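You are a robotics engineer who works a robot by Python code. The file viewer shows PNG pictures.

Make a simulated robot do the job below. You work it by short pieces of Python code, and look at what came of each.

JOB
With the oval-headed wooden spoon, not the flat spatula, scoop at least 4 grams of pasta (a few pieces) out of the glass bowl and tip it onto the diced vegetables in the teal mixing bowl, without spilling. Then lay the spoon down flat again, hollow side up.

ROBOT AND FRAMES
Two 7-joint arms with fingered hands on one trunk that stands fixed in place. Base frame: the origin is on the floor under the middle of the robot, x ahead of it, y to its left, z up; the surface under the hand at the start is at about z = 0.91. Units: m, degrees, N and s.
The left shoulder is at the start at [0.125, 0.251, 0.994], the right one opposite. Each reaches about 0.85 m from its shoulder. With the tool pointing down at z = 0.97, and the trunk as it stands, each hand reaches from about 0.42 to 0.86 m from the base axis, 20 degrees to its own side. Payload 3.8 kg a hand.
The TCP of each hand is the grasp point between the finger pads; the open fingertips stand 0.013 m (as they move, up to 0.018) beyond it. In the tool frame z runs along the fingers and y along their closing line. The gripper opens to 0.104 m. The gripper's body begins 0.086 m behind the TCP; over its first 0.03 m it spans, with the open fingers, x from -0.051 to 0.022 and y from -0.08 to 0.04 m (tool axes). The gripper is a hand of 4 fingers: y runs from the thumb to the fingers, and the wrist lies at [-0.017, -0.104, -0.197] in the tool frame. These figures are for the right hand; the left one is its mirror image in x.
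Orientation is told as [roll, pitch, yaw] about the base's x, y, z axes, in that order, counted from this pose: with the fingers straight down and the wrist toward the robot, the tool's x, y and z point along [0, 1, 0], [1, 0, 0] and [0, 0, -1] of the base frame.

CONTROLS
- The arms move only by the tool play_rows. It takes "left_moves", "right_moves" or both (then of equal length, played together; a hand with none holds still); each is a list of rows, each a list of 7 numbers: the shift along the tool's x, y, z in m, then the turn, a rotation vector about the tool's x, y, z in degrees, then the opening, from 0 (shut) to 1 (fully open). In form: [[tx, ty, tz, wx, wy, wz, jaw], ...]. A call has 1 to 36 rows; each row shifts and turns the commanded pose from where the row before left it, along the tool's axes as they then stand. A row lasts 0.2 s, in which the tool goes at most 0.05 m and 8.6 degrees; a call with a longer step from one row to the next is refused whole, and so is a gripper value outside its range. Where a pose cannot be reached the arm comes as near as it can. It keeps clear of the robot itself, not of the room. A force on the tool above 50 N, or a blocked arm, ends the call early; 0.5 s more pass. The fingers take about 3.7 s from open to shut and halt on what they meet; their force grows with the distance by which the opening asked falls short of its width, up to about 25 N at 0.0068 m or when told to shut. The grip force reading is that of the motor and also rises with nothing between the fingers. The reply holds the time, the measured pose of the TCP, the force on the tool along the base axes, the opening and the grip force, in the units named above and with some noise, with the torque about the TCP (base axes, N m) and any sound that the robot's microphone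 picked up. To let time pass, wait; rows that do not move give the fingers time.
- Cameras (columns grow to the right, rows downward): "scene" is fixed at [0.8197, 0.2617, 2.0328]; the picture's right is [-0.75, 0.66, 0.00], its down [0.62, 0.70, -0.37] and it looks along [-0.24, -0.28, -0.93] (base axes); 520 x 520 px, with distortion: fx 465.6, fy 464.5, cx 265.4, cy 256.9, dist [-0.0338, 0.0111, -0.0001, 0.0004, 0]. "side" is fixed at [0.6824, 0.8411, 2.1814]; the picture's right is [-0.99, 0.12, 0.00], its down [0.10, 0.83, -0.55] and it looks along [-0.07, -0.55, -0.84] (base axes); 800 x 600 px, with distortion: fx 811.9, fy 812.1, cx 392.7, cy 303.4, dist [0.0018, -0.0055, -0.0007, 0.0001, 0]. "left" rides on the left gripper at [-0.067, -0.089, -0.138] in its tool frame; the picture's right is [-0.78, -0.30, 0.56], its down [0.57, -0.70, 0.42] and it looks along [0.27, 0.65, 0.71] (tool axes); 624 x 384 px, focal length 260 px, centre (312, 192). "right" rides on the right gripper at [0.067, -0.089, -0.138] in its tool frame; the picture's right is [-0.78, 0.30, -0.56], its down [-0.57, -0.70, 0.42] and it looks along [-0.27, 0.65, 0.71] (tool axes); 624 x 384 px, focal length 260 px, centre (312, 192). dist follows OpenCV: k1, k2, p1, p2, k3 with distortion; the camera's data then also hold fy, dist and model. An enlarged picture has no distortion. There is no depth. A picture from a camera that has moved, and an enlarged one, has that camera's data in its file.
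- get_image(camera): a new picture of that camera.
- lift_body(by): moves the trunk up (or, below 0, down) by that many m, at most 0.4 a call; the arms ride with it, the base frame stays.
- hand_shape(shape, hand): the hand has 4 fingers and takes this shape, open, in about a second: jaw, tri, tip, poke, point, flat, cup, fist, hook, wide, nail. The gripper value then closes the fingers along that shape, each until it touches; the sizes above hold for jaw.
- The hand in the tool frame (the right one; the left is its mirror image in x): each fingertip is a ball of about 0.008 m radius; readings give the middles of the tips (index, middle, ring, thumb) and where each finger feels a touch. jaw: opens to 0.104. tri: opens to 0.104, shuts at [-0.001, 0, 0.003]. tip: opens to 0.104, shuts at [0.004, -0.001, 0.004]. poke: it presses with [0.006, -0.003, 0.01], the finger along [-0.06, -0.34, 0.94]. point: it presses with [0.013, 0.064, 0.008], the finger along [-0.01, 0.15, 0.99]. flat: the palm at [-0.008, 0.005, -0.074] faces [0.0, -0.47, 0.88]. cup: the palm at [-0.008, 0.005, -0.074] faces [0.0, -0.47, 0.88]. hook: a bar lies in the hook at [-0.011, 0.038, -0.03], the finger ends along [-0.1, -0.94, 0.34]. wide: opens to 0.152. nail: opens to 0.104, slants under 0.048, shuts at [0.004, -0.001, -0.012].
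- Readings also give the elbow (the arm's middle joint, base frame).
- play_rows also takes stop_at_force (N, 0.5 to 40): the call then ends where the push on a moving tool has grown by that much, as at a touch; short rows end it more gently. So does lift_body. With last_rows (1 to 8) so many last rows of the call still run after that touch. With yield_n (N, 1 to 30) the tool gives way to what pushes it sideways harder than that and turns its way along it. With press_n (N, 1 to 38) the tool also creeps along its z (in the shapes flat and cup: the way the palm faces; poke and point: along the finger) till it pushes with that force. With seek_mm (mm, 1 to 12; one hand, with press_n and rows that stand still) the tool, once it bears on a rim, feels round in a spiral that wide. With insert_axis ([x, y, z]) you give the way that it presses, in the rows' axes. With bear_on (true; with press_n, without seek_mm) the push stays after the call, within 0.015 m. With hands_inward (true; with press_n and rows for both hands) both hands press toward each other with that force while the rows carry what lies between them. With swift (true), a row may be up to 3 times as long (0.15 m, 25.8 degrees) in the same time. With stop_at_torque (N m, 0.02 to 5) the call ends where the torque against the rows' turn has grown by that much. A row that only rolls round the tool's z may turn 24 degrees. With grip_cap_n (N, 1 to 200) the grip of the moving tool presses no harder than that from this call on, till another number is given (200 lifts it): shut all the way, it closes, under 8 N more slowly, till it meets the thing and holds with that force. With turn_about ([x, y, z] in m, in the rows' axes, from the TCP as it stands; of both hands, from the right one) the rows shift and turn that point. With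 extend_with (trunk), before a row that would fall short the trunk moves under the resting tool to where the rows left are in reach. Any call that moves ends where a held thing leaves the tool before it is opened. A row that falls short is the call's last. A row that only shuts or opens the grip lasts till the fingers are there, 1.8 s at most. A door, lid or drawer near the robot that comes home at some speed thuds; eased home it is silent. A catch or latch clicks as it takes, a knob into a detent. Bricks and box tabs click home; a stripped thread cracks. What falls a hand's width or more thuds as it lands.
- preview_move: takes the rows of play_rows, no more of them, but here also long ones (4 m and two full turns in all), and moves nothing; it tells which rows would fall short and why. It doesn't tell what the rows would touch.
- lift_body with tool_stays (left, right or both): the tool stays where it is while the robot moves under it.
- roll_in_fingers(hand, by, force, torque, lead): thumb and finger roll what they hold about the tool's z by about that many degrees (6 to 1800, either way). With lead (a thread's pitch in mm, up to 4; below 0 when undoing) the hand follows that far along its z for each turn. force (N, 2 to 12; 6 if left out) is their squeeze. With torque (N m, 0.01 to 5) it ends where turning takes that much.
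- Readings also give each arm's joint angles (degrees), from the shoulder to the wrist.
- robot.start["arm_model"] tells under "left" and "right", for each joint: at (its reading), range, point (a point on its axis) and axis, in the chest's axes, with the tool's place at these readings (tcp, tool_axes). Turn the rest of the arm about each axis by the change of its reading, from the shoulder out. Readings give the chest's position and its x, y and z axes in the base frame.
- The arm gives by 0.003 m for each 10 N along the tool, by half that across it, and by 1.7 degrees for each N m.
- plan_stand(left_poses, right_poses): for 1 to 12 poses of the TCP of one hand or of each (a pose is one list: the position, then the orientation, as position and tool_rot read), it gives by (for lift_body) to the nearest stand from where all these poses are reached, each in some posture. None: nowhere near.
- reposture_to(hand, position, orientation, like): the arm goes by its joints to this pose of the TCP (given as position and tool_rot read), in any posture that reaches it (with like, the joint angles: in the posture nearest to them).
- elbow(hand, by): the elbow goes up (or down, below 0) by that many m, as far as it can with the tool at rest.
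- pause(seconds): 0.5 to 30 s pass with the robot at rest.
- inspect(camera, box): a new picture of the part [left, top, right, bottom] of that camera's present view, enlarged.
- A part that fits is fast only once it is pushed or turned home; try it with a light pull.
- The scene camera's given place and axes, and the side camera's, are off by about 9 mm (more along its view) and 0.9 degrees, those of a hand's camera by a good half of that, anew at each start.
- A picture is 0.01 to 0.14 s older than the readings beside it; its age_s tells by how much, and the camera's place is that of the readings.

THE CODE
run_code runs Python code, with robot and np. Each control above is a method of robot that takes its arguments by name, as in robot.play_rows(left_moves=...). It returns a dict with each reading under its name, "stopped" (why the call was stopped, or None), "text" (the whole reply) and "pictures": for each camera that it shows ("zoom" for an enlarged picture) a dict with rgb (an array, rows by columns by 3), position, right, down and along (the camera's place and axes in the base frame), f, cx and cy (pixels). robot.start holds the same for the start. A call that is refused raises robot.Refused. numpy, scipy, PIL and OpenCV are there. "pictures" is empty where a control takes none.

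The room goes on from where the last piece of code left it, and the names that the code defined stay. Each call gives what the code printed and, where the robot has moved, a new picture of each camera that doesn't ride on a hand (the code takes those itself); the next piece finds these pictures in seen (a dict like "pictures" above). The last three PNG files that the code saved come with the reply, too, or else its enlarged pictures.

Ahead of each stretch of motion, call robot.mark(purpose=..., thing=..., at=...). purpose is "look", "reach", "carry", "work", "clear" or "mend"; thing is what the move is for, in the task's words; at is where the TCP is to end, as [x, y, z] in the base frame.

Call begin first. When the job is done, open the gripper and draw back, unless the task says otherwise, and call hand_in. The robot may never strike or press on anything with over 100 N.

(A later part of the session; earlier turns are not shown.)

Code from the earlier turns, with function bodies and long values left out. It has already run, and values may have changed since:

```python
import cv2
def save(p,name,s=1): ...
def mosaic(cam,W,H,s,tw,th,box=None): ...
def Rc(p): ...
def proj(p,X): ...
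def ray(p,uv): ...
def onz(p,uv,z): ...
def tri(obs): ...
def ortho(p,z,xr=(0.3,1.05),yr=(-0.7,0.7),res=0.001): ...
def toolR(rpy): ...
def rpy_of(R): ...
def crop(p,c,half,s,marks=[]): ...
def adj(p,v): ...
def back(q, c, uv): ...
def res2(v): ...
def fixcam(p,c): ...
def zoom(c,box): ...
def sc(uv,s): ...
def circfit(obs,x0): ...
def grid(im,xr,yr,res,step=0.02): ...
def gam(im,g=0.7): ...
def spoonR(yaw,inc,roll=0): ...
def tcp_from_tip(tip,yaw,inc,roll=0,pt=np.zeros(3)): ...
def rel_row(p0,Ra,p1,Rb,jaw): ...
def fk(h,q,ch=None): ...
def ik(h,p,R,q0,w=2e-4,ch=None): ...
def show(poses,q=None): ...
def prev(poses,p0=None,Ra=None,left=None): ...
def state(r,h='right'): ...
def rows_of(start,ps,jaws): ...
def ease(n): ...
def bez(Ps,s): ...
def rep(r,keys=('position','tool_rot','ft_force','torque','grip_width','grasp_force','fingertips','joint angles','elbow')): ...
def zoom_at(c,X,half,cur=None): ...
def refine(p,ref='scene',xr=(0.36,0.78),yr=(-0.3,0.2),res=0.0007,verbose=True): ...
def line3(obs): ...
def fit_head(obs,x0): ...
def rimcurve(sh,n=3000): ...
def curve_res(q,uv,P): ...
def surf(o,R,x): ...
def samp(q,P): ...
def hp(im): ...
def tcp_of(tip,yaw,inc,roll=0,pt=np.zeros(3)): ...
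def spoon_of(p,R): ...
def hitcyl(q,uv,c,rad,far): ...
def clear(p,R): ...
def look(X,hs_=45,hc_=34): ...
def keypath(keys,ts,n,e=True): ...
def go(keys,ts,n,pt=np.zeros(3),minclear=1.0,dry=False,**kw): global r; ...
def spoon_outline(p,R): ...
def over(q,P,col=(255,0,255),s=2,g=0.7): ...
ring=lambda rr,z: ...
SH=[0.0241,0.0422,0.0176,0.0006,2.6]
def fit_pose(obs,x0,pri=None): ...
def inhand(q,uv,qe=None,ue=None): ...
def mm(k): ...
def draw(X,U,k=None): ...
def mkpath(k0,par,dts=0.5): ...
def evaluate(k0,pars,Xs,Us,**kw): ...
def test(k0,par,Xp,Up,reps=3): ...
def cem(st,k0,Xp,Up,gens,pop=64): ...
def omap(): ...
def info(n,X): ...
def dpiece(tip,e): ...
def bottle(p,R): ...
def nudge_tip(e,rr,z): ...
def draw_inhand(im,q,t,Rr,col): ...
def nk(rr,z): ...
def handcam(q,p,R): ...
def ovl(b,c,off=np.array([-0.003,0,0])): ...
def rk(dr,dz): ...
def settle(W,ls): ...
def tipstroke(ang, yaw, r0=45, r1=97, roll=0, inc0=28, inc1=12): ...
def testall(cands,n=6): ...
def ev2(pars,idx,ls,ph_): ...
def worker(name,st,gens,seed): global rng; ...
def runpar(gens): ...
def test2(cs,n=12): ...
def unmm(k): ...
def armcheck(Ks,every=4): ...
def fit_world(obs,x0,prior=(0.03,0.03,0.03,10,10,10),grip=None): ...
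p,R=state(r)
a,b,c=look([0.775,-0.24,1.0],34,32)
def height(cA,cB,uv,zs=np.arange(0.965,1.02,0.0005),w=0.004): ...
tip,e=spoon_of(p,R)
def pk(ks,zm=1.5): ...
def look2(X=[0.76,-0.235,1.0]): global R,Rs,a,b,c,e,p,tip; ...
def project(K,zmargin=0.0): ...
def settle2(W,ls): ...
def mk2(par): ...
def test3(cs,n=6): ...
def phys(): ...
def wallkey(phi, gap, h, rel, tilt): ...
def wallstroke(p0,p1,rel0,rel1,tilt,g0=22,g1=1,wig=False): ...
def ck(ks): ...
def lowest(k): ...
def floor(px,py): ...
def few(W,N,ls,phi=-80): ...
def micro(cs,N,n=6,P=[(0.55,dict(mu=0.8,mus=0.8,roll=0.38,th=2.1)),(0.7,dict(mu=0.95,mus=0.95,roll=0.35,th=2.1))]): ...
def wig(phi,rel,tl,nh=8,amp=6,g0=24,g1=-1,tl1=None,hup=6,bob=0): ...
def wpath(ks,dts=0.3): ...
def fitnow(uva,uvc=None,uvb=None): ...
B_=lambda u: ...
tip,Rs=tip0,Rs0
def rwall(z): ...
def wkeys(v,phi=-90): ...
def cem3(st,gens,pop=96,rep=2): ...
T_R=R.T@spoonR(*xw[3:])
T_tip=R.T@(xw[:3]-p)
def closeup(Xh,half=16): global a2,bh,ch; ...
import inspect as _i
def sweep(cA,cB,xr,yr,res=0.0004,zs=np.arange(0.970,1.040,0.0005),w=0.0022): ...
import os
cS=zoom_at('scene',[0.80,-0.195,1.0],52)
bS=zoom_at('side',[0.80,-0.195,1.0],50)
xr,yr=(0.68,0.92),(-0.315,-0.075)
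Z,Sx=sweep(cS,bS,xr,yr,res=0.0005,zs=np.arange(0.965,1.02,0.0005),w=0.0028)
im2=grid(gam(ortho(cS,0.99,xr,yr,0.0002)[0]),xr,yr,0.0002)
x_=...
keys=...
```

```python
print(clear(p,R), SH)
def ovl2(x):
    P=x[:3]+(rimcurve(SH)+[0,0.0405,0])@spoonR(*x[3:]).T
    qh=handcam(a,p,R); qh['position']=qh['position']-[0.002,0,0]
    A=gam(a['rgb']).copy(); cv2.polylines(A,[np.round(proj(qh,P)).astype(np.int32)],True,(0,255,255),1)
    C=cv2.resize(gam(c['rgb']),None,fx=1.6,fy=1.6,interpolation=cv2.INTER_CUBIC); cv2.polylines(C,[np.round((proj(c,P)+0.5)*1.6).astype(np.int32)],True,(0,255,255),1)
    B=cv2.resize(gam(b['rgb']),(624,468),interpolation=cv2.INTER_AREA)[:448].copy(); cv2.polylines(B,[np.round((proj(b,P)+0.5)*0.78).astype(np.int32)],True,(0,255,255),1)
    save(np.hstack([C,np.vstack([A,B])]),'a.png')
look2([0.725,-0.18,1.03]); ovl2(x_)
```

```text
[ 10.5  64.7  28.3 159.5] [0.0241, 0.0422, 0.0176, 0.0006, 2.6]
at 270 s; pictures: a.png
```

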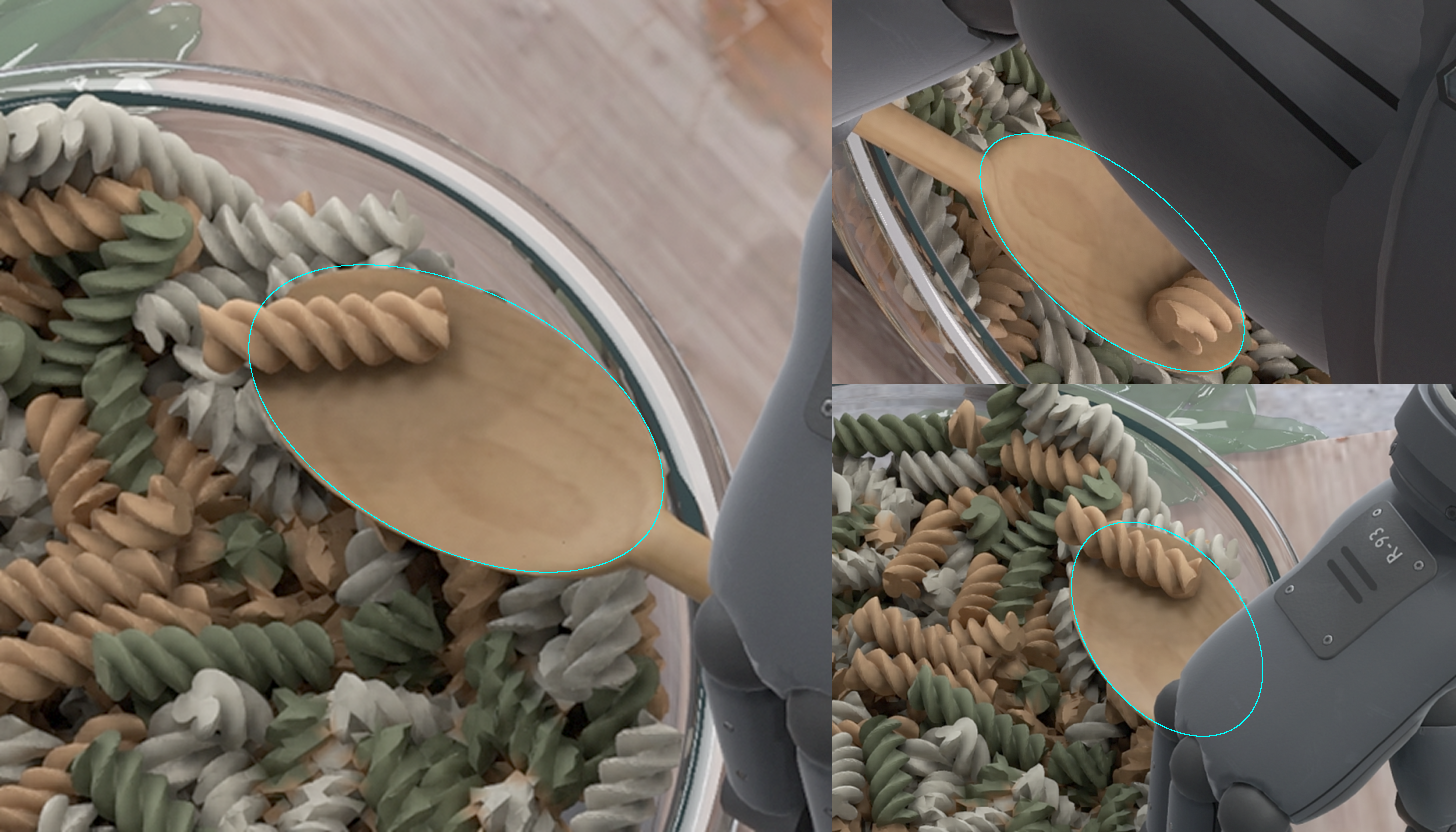

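```python
T_old=(T_tip.copy(),T_R.copy())
T_tip=R.T@(x_[:3]+[0.002,0,0]-p); T_R=R.T@spoonR(*x_[3:]); print(T_tip)
keys=ck([(0.770,-0.170,1.020,12,15,3),(0.783,-0.152,0.999,9,27,3),(0.785,-0.159,0.985,9,29,3),(0.789,-0.185,0.982,9,28,3),(0.792,-0.210,0.982,9,27,3)])
pe,_=tcp_of(keys[-1][:3],*keys[-1][3:]); robot.mark(purpose='work',thing='pasta in the glass bowl',at=[float(v) for v in pe])
ps=go(keys,[0.25,0.42,0.56,0.78,1.0],30,stop_at_force=4)
look2([0.785,-0.225,1.0]); print(tip,e)
```

```text
[-0.175  -0.0031 -0.036 ]
clear [  9.7  48.5  26.2 140.1]
rows 30 max step 0.0099 m 3.48 deg
every row is in reach
stopped None clock 278.2
clock: 278.2
right_position: [0.7684, -0.0518, 1.0641]
right_tool_rot: [39.2, -3.9, 8.8]
right_ft_force: [0.0, 0.1, -0.4]
right_torque: [0.05, 0.0, 0.0]
right_grip_width: 0.0041
right_grasp_force: 19.8
right_shape: jaw
right_fingertips: [[0.0078, 0.0097, 0.0041], [-0.0107, 0.0104, 0.0044], [-0.0304, 0.011, 0.0008], [0.0006, -0.0123, 0.0028]]
right_touch: [[0.008, 0.0063, 0.0039], [-0.0109, 0.0051, 0.0015], [-0.0302, 0.0051, -0.0012], [-0.0002, -0.0065, 0.0028]]
right_joint angles: [114.8, 16.3, -57.6, 50.2, 86.4, -68.1, 36.2]
right_elbow: [0.4371, -0.3169, 1.0549]
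right joints allow a turn about the tool's z of: [40.0, -40.0]
trunk travel left (down, up): [-0.149, 0.607]
chest position: [0.1121, 0.0008, 0.9963]
(array([ 0.7951, -0.208 ,  0.9814]), array([ 9.0446, 26.754 ,  3.0205]))
[ 0.7951 -0.208   0.9814] [ 9.0446 26.754   3.0205]
at 278 s; pictures: scene, side, a.png
```

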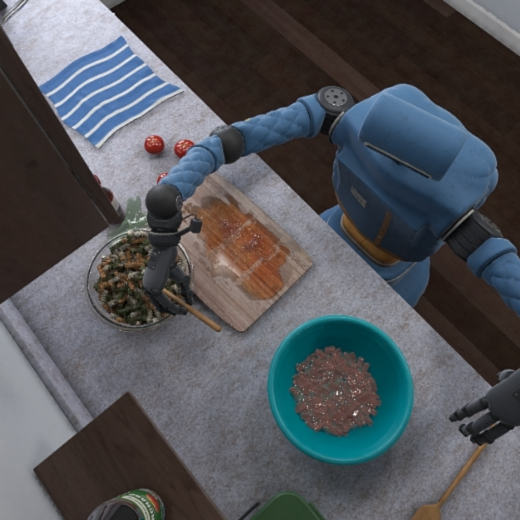

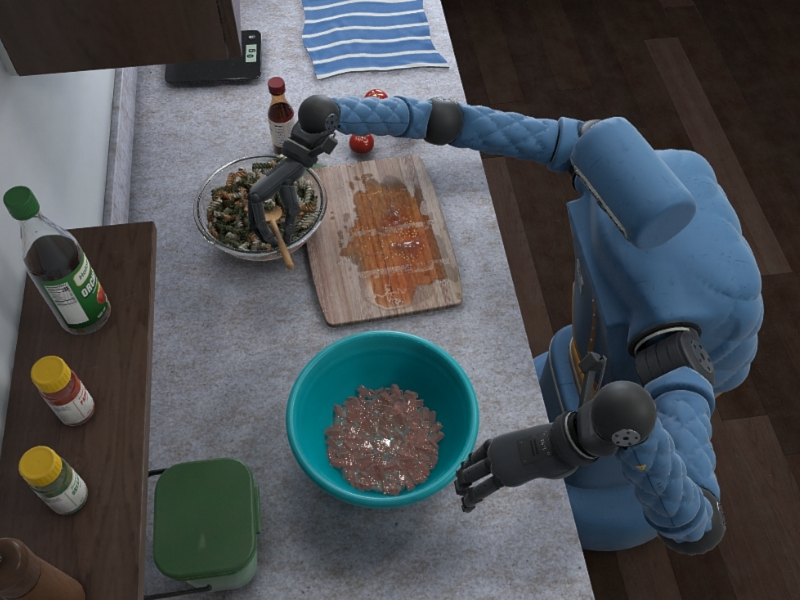

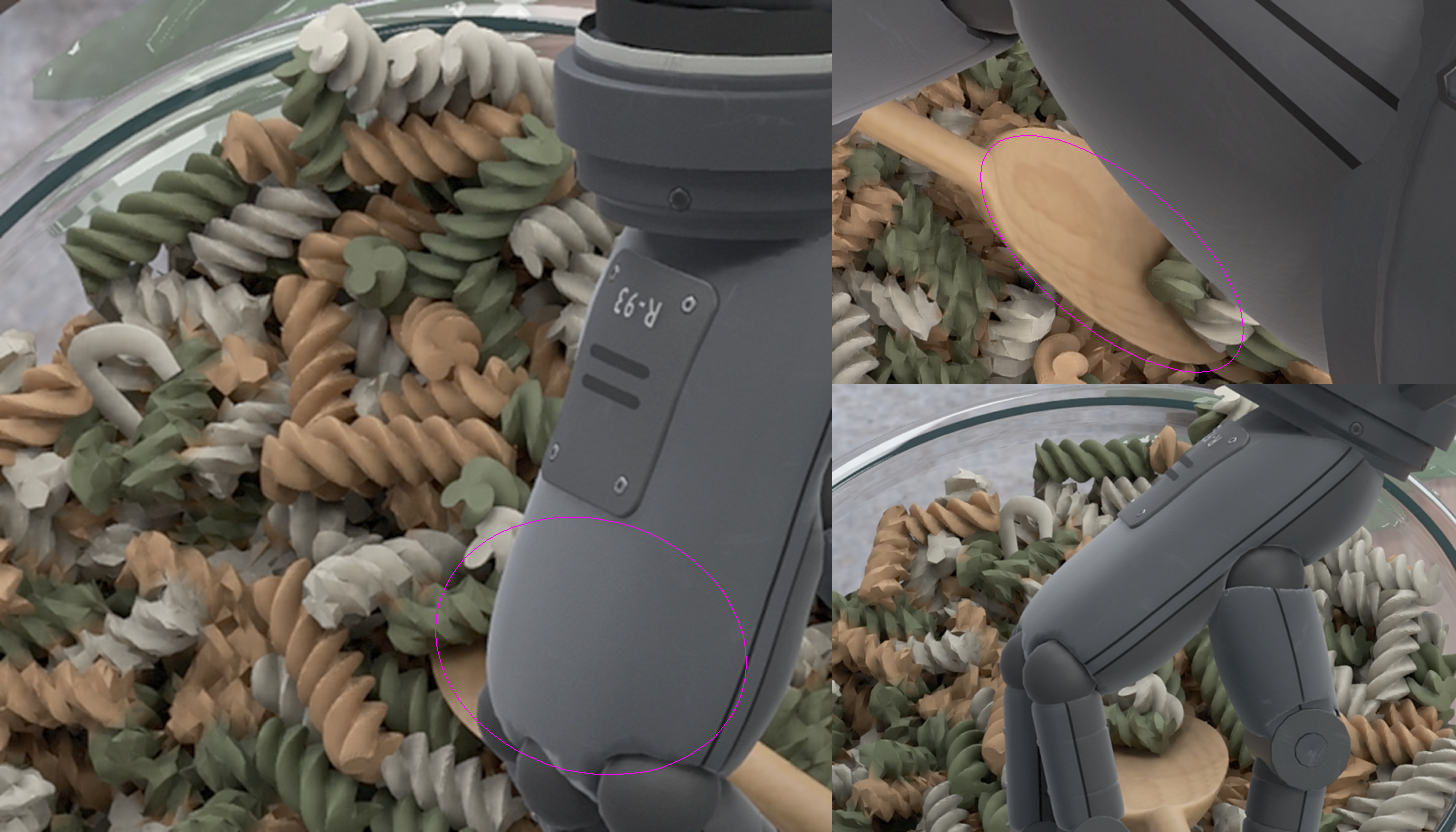

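```python
closeup([0.79,-0.205,0.99],18)
```

```text
at 282 s; pictures: c.png
```

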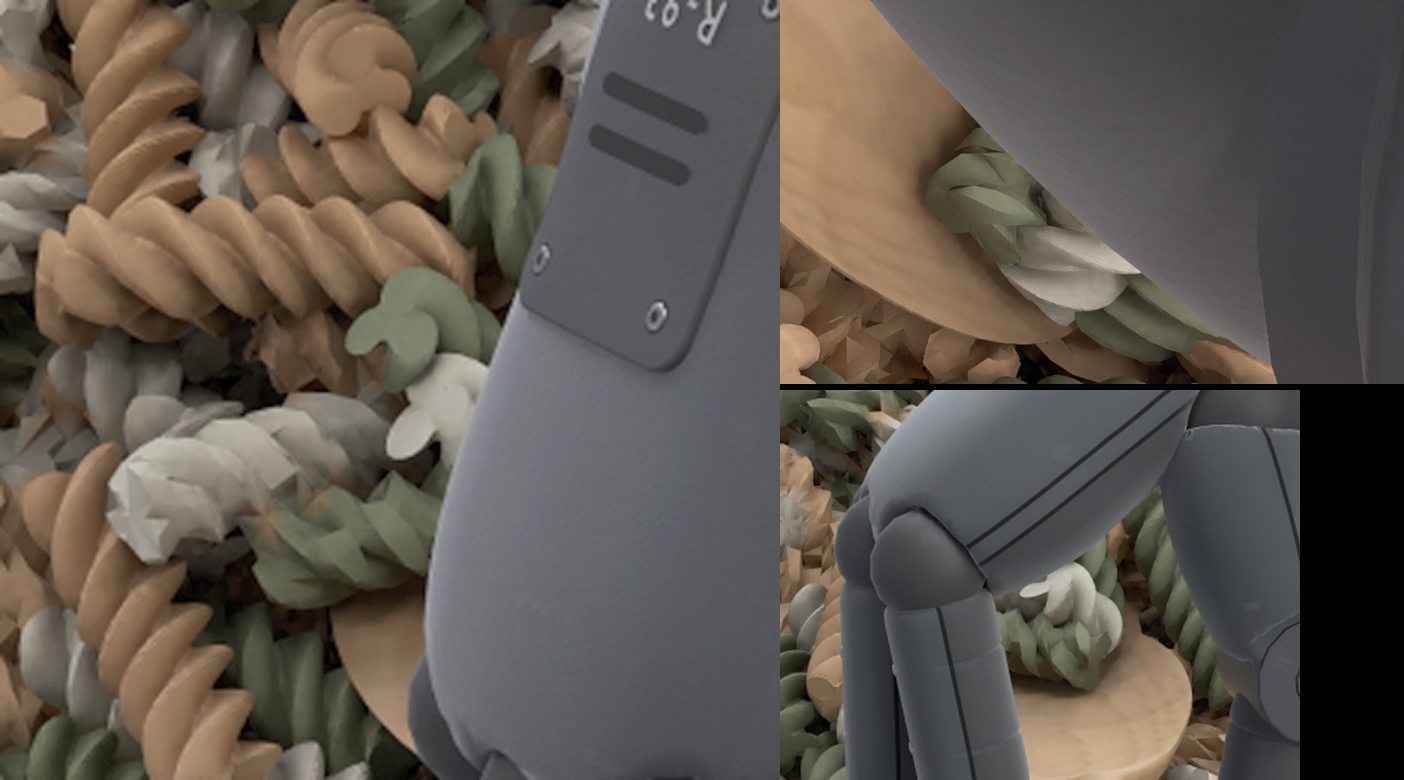

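```python
keys=ck([(0.792,-0.222,0.9805,9,26,3),(0.792,-0.236,0.9805,9,25,3)])
ps=go(keys,[0.5,1.0],8,stop_at_force=4)
look2([0.785,-0.24,1.0]); print(tip,e); closeup([0.79,-0.235,0.99],18)
```

```text
clear [ 26.1 132.   24.2 200.4]
rows 8 max step 0.0041 m 0.28 deg
every row is in reach
stopped None clock 287.3
clock: 287.3
right_position: [0.7676, -0.0775, 1.0587]
right_tool_rot: [37.6, -3.7, 9.2]
right_ft_force: [-1.1, 0.0, 0.0]
right_torque: [-0.02, -0.02, 0.0]
right_grip_width: 0.004
right_grasp_force: 20.1
right_shape: jaw
right_fingertips: [[0.0078, 0.0097, 0.0041], [-0.0107, 0.0104, 0.0044], [-0.0302, 0.0093, 0.0003], [0.0006, -0.0123, 0.0028]]
right_touch: [[0.0087, 0.0062, 0.0038], [-0.0115, 0.005, 0.001], [-0.0295, 0.0051, -0.0035], [0.0002, -0.0066, 0.0031]]
right_joint angles: [114.2, 18.9, -57.0, 51.4, 86.5, -70.0, 33.9]
right_elbow: [0.4328, -0.3308, 1.052]
right joints allow a turn about the tool's z of: [50.0, -40.0]
trunk travel left (down, up): [-0.149, 0.607]
chest position: [0.112, 0.0007, 0.9963]
(array([ 0.7952, -0.2358,  0.9804]), array([ 9.2393, 25.1581,  2.7937]))
[ 0.7952 -0.2358  0.9804] [ 9.2393 25.1581  2.7937]
at 288 s; pictures: scene, side, a.png, c.png
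```

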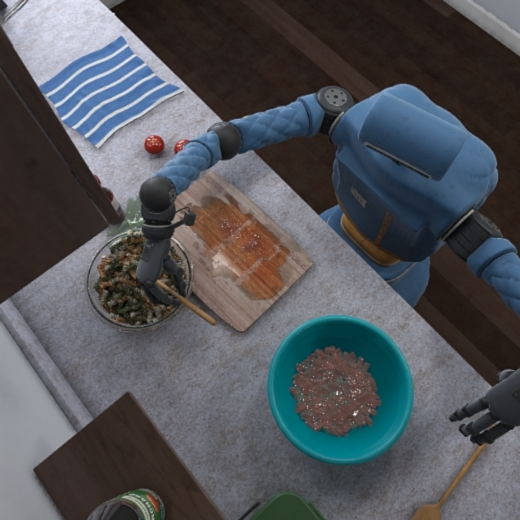

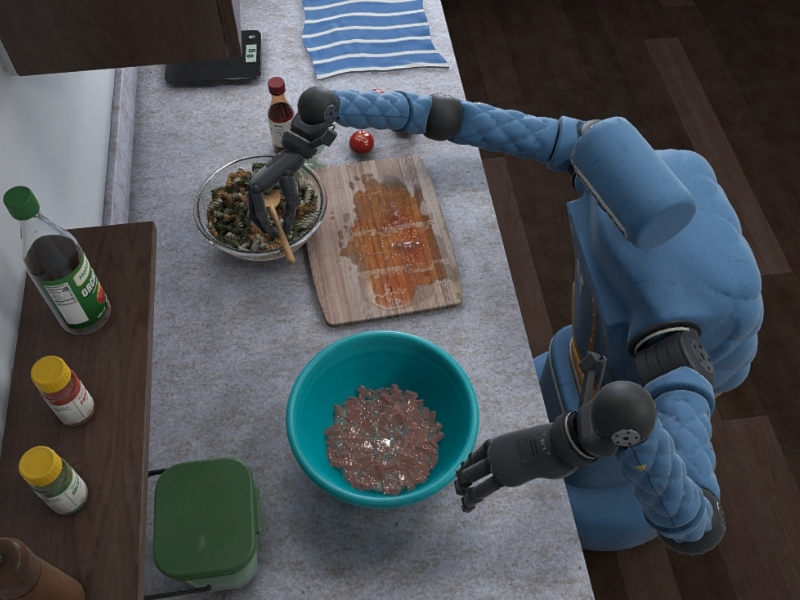

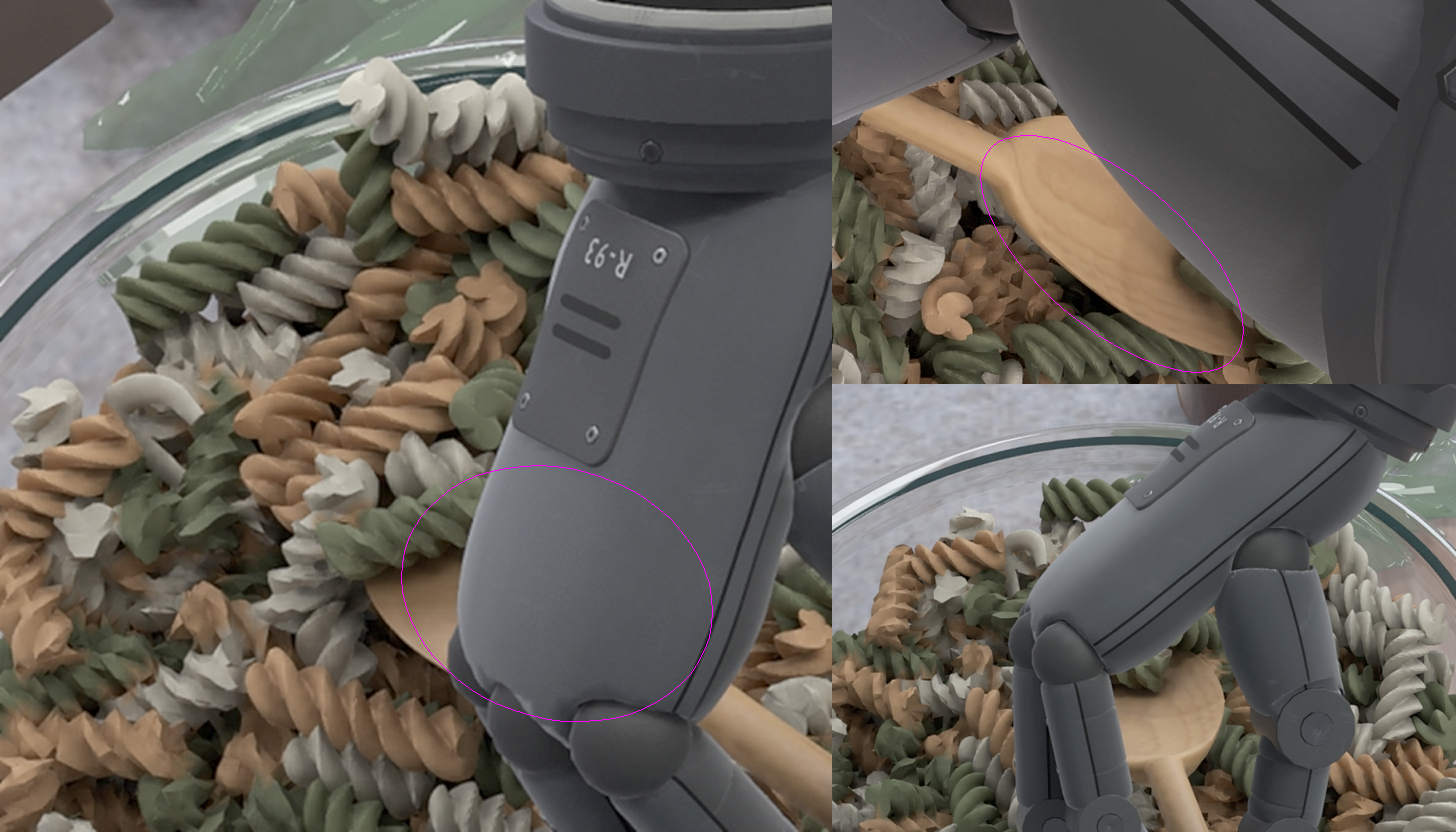

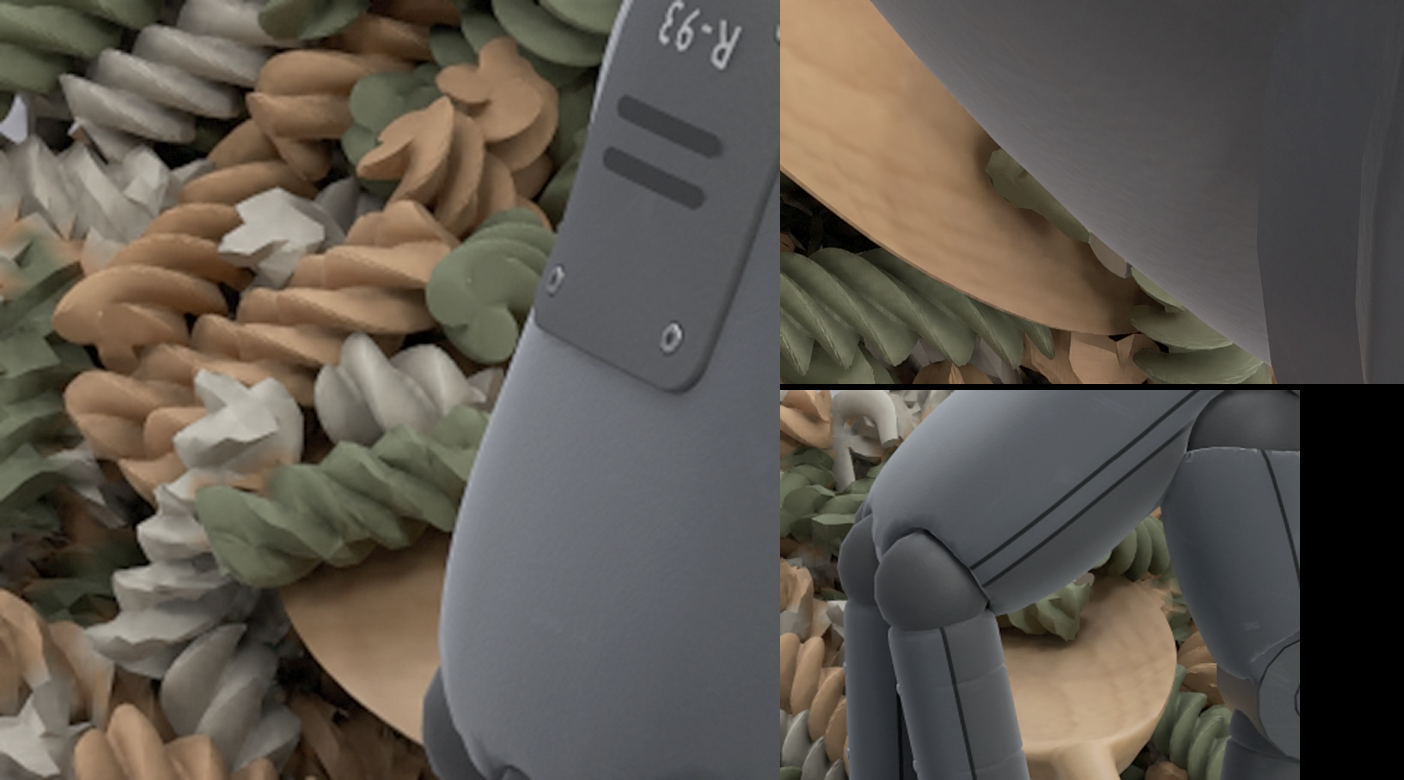

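```python
x_=fitnow([(1030,120),(1060,116),(1020,205),(1050,247),(1100,292),(1150,327),(1200,350),(1235,356)],[(368,588),(390,625),(420,653),(445,668)],[(1224,700),(1215,668),(1215,735),(1190,752),(1130,762)])
print(tip,e); ovl2(x_)
```

```text
true [ 0.7959 -0.2417  0.9956  9.6791 20.2496  2.59  ] 2.2 lowest [ 0.7955 -0.238   0.9893]
[ 0.7952 -0.2358  0.9804] [ 9.2393 25.1581  2.7937]
at 288 s; pictures: a.png
```

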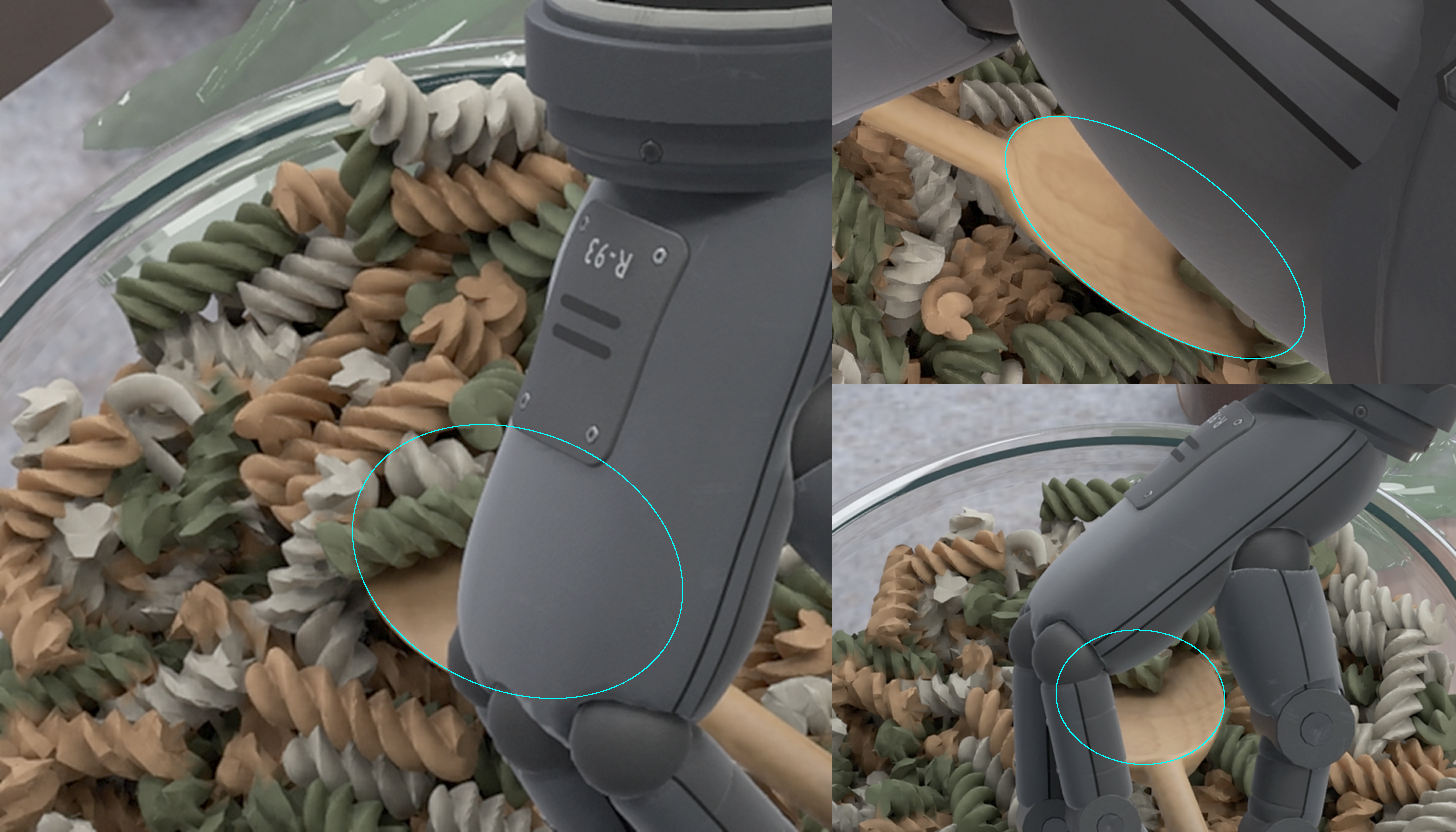

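```python
gl=robot.get_image(camera='left')['pictures']['left']; print(proj(gl,[0.79,-0.24,1.0]), gl['position'])
save(gl['rgb'],'a.png')
b2=zoom_at('side',[0.79,-0.25,1.0],50); save(cv2.resize(gam(b2['rgb']),None,fx=1.6,fy=1.6,interpolation=cv2.INTER_CUBIC),'b.png')
```

```text
[[ 776.369  -245.6231]] [0.3938 0.3978 1.3049]
at 292 s; pictures: a.png, b.png
```

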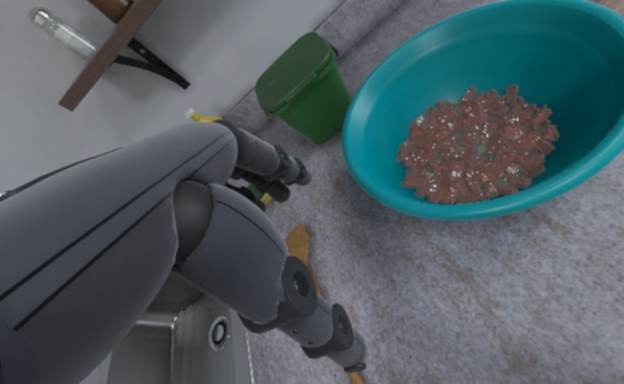

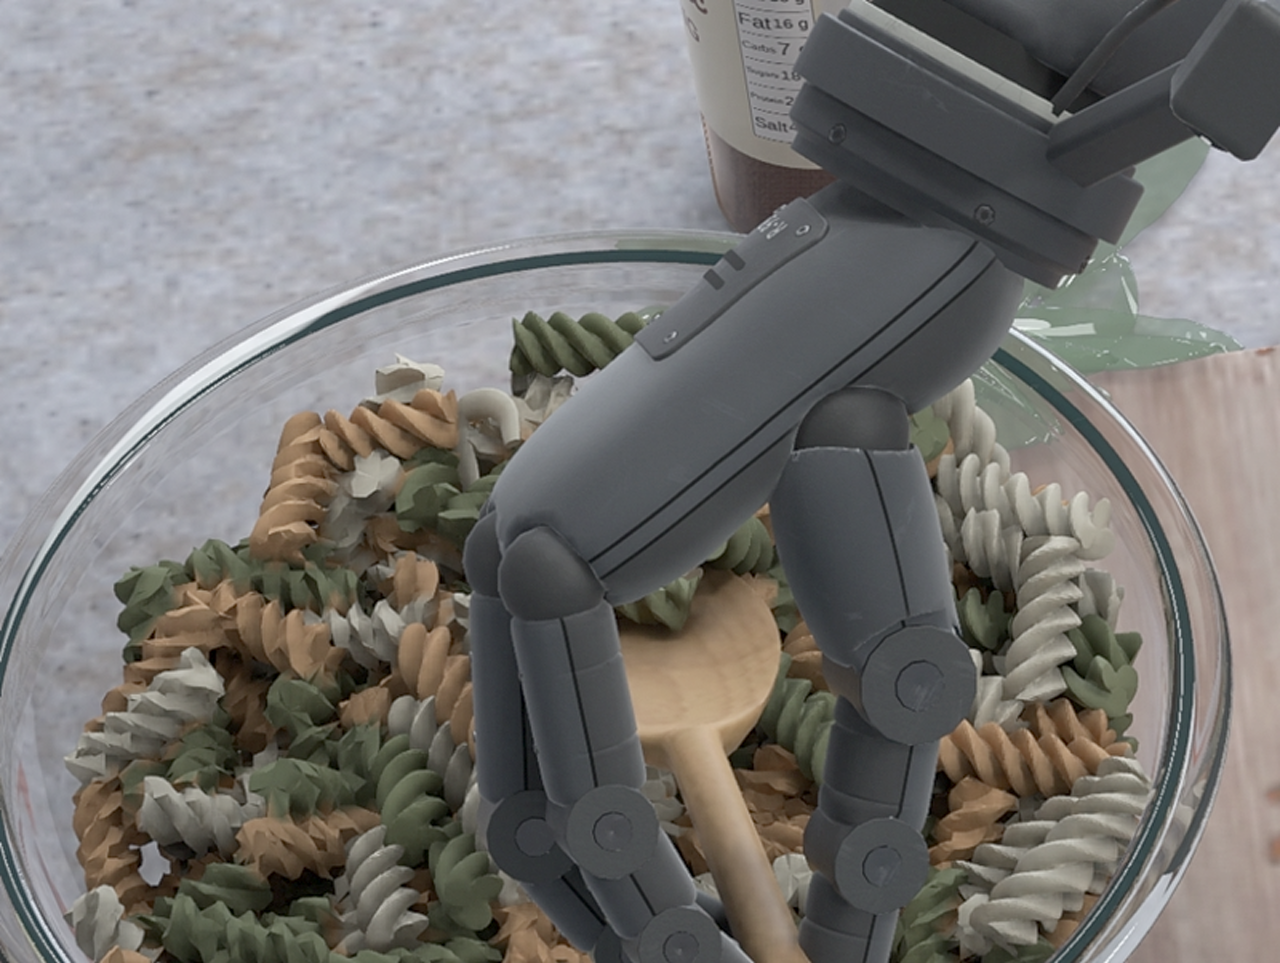

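```python
keys=ck([(0.790,-0.244,0.981,9,22.5,3),(0.790,-0.253,0.982,9,20,3)])
ps=go(keys,[0.5,1.0],6,stop_at_force=4)
look2([0.785,-0.25,1.0]); print(tip,e); closeup([0.79,-0.255,0.995],18)
```

```text
clear [ 24.9 140.4  21.6 220.8]
rows 6 max step 0.0035 m 1.07 deg
every row is in reach
stopped None clock 296.7
clock: 296.7
right_position: [0.7638, -0.0882, 1.046]
right_tool_rot: [32.7, -4.3, 9.1]
right_ft_force: [0.5, 0.0, -1.1]
right_torque: [-0.01, -0.01, 0.02]
right_grip_width: 0.0045
right_grasp_force: 20.0
right_shape: jaw
right_fingertips: [[0.0078, 0.0097, 0.0041], [-0.0107, 0.0104, 0.0044], [-0.0297, 0.0098, -0.0006], [0.0006, -0.0123, 0.0028]]
right_touch: [[0.0076, 0.0045, 0.0039], [-0.0097, 0.0062, 0.0007], [-0.0285, 0.0045, -0.0028], [0.0006, -0.0054, 0.0029]]
right_joint angles: [113.8, 20.8, -58.9, 55.7, 83.8, -70.7, 34.6]
right_elbow: [0.4311, -0.344, 1.0474]
right joints allow a turn about the tool's z of: [50.0, -40.0]
trunk travel left (down, up): [-0.149, 0.607]
chest position: [0.112, 0.0007, 0.9963]
(array([ 0.7918, -0.2526,  0.9817]), array([ 9.0486, 20.27  ,  3.4441]))
[ 0.7918 -0.2526  0.9817] [ 9.0486 20.27    3.4441]
at 298 s; pictures: scene, side, a.png, c.png
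```

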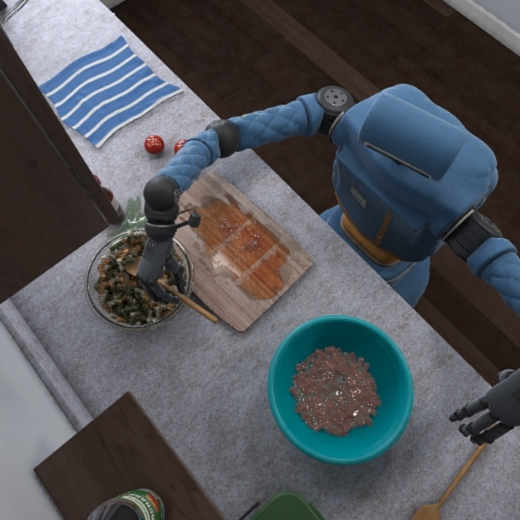

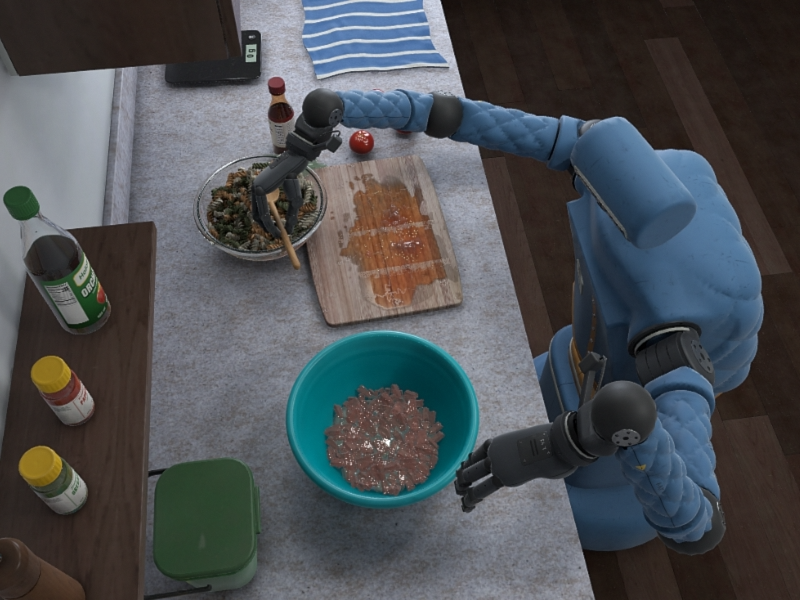

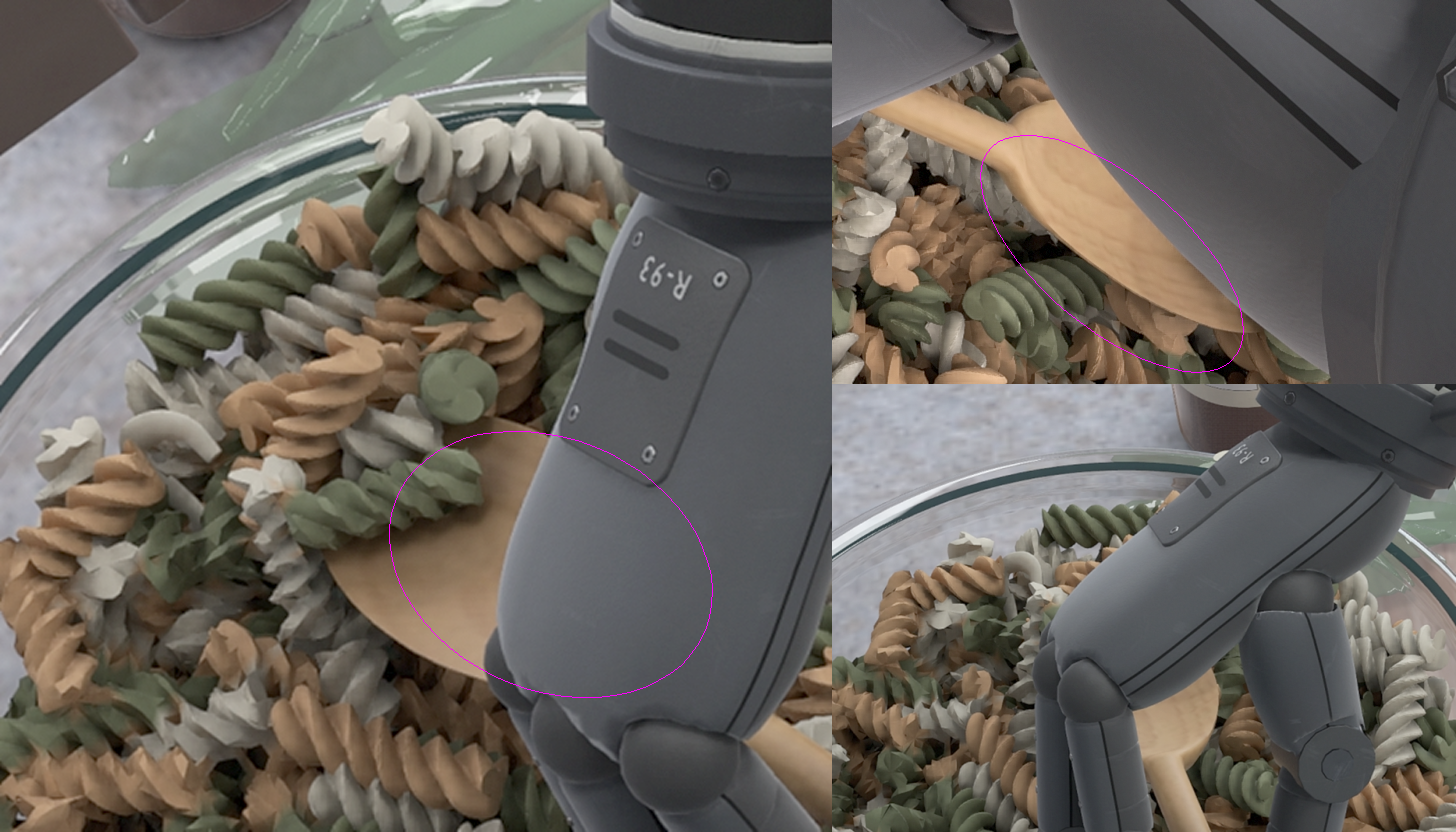

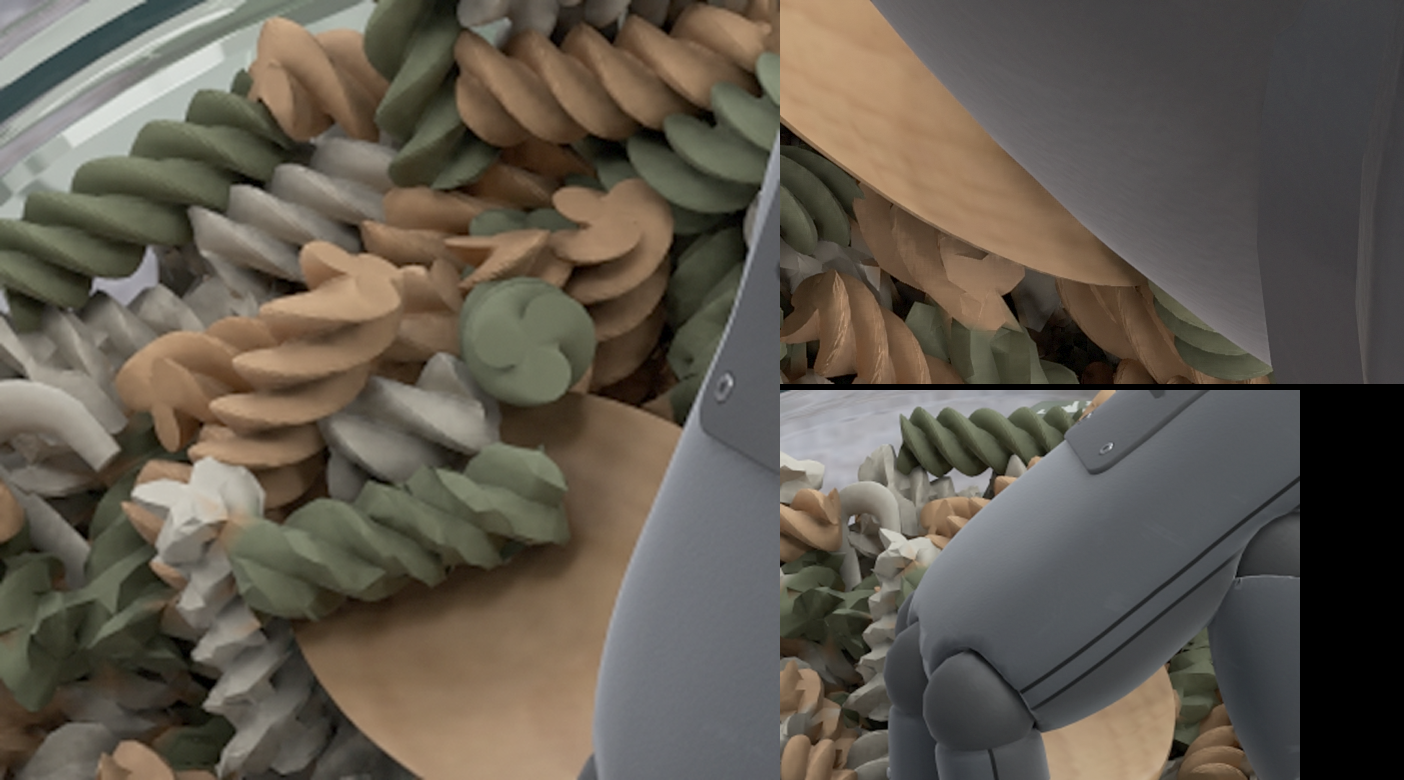

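```python
x_=fitnow([(1030,108),(1052,100),(1035,200),(1060,236),(1100,272),(1150,302),(1200,323),(1245,331)],[(328,560),(350,598),(400,640),(470,675),(490,421),(550,434)],[(1216,700),(1210,672),(1205,738),(1180,754),(1145,760)])
print(tip,e); ovl2(x_)
```

```text
true [ 0.7992 -0.2576  0.9987 11.576  15.1413  6.7911] 2.3 lowest [ 0.793  -0.249   0.9918]
[ 0.7918 -0.2526  0.9817] [ 9.0486 20.27    3.4441]
at 298 s; pictures: a.png
```

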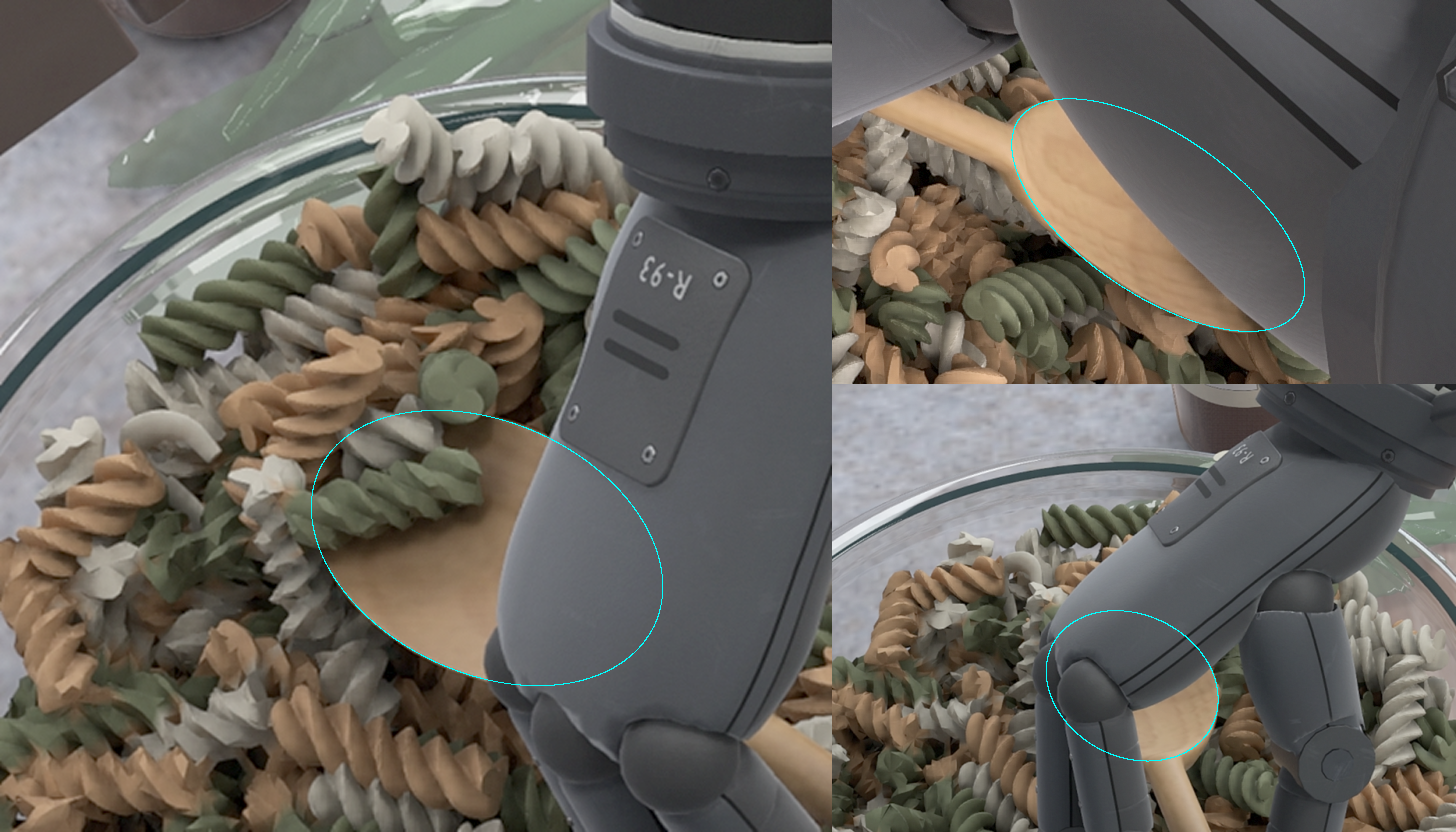

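```python
keys=ck([(0.790,-0.261,0.982,9,19,3),(0.791,-0.269,0.9825,9,18,3)])
ps=go(keys,[0.5,1.0],5,stop_at_force=4)
look2([0.785,-0.26,1.0]); print(tip,e); closeup([0.79,-0.27,1.0],18)
```

```text
clear [ 24.  141.9  20.4 229.3]
rows 5 max step 0.0038 m 0.60 deg
every row is in reach
stopped None clock 302.5
clock: 302.5
right_position: [0.7647, -0.1026, 1.0397]
right_tool_rot: [30.2, -3.7, 9.0]
right_ft_force: [0.6, -0.4, 0.4]
right_torque: [-0.01, 0.02, 0.03]
right_grip_width: 0.0044
right_grasp_force: 19.9
right_shape: jaw
right_fingertips: [[0.0078, 0.0097, 0.0041], [-0.0107, 0.0104, 0.0044], [-0.0301, 0.0098, 0.0006], [0.0006, -0.0123, 0.0028]]
right_touch: [[0.0079, 0.0047, 0.0045], [-0.0106, 0.0059, 0.0008], [-0.0293, 0.005, -0.003], [0.0001, -0.0064, 0.0029]]
right_joint angles: [114.1, 21.7, -59.4, 55.6, 83.1, -72.3, 33.4]
right_elbow: [0.4308, -0.3461, 1.0479]
right joints allow a turn about the tool's z of: [50.0, -40.0]
trunk travel left (down, up): [-0.149, 0.607]
chest position: [0.112, 0.0007, 0.9963]
(array([ 0.7917, -0.2698,  0.9827]), array([ 8.5709, 17.7735,  2.8207]))
[ 0.7917 -0.2698  0.9827] [ 8.5709 17.7735  2.8207]
at 303 s; pictures: scene, side, a.png, c.png
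```

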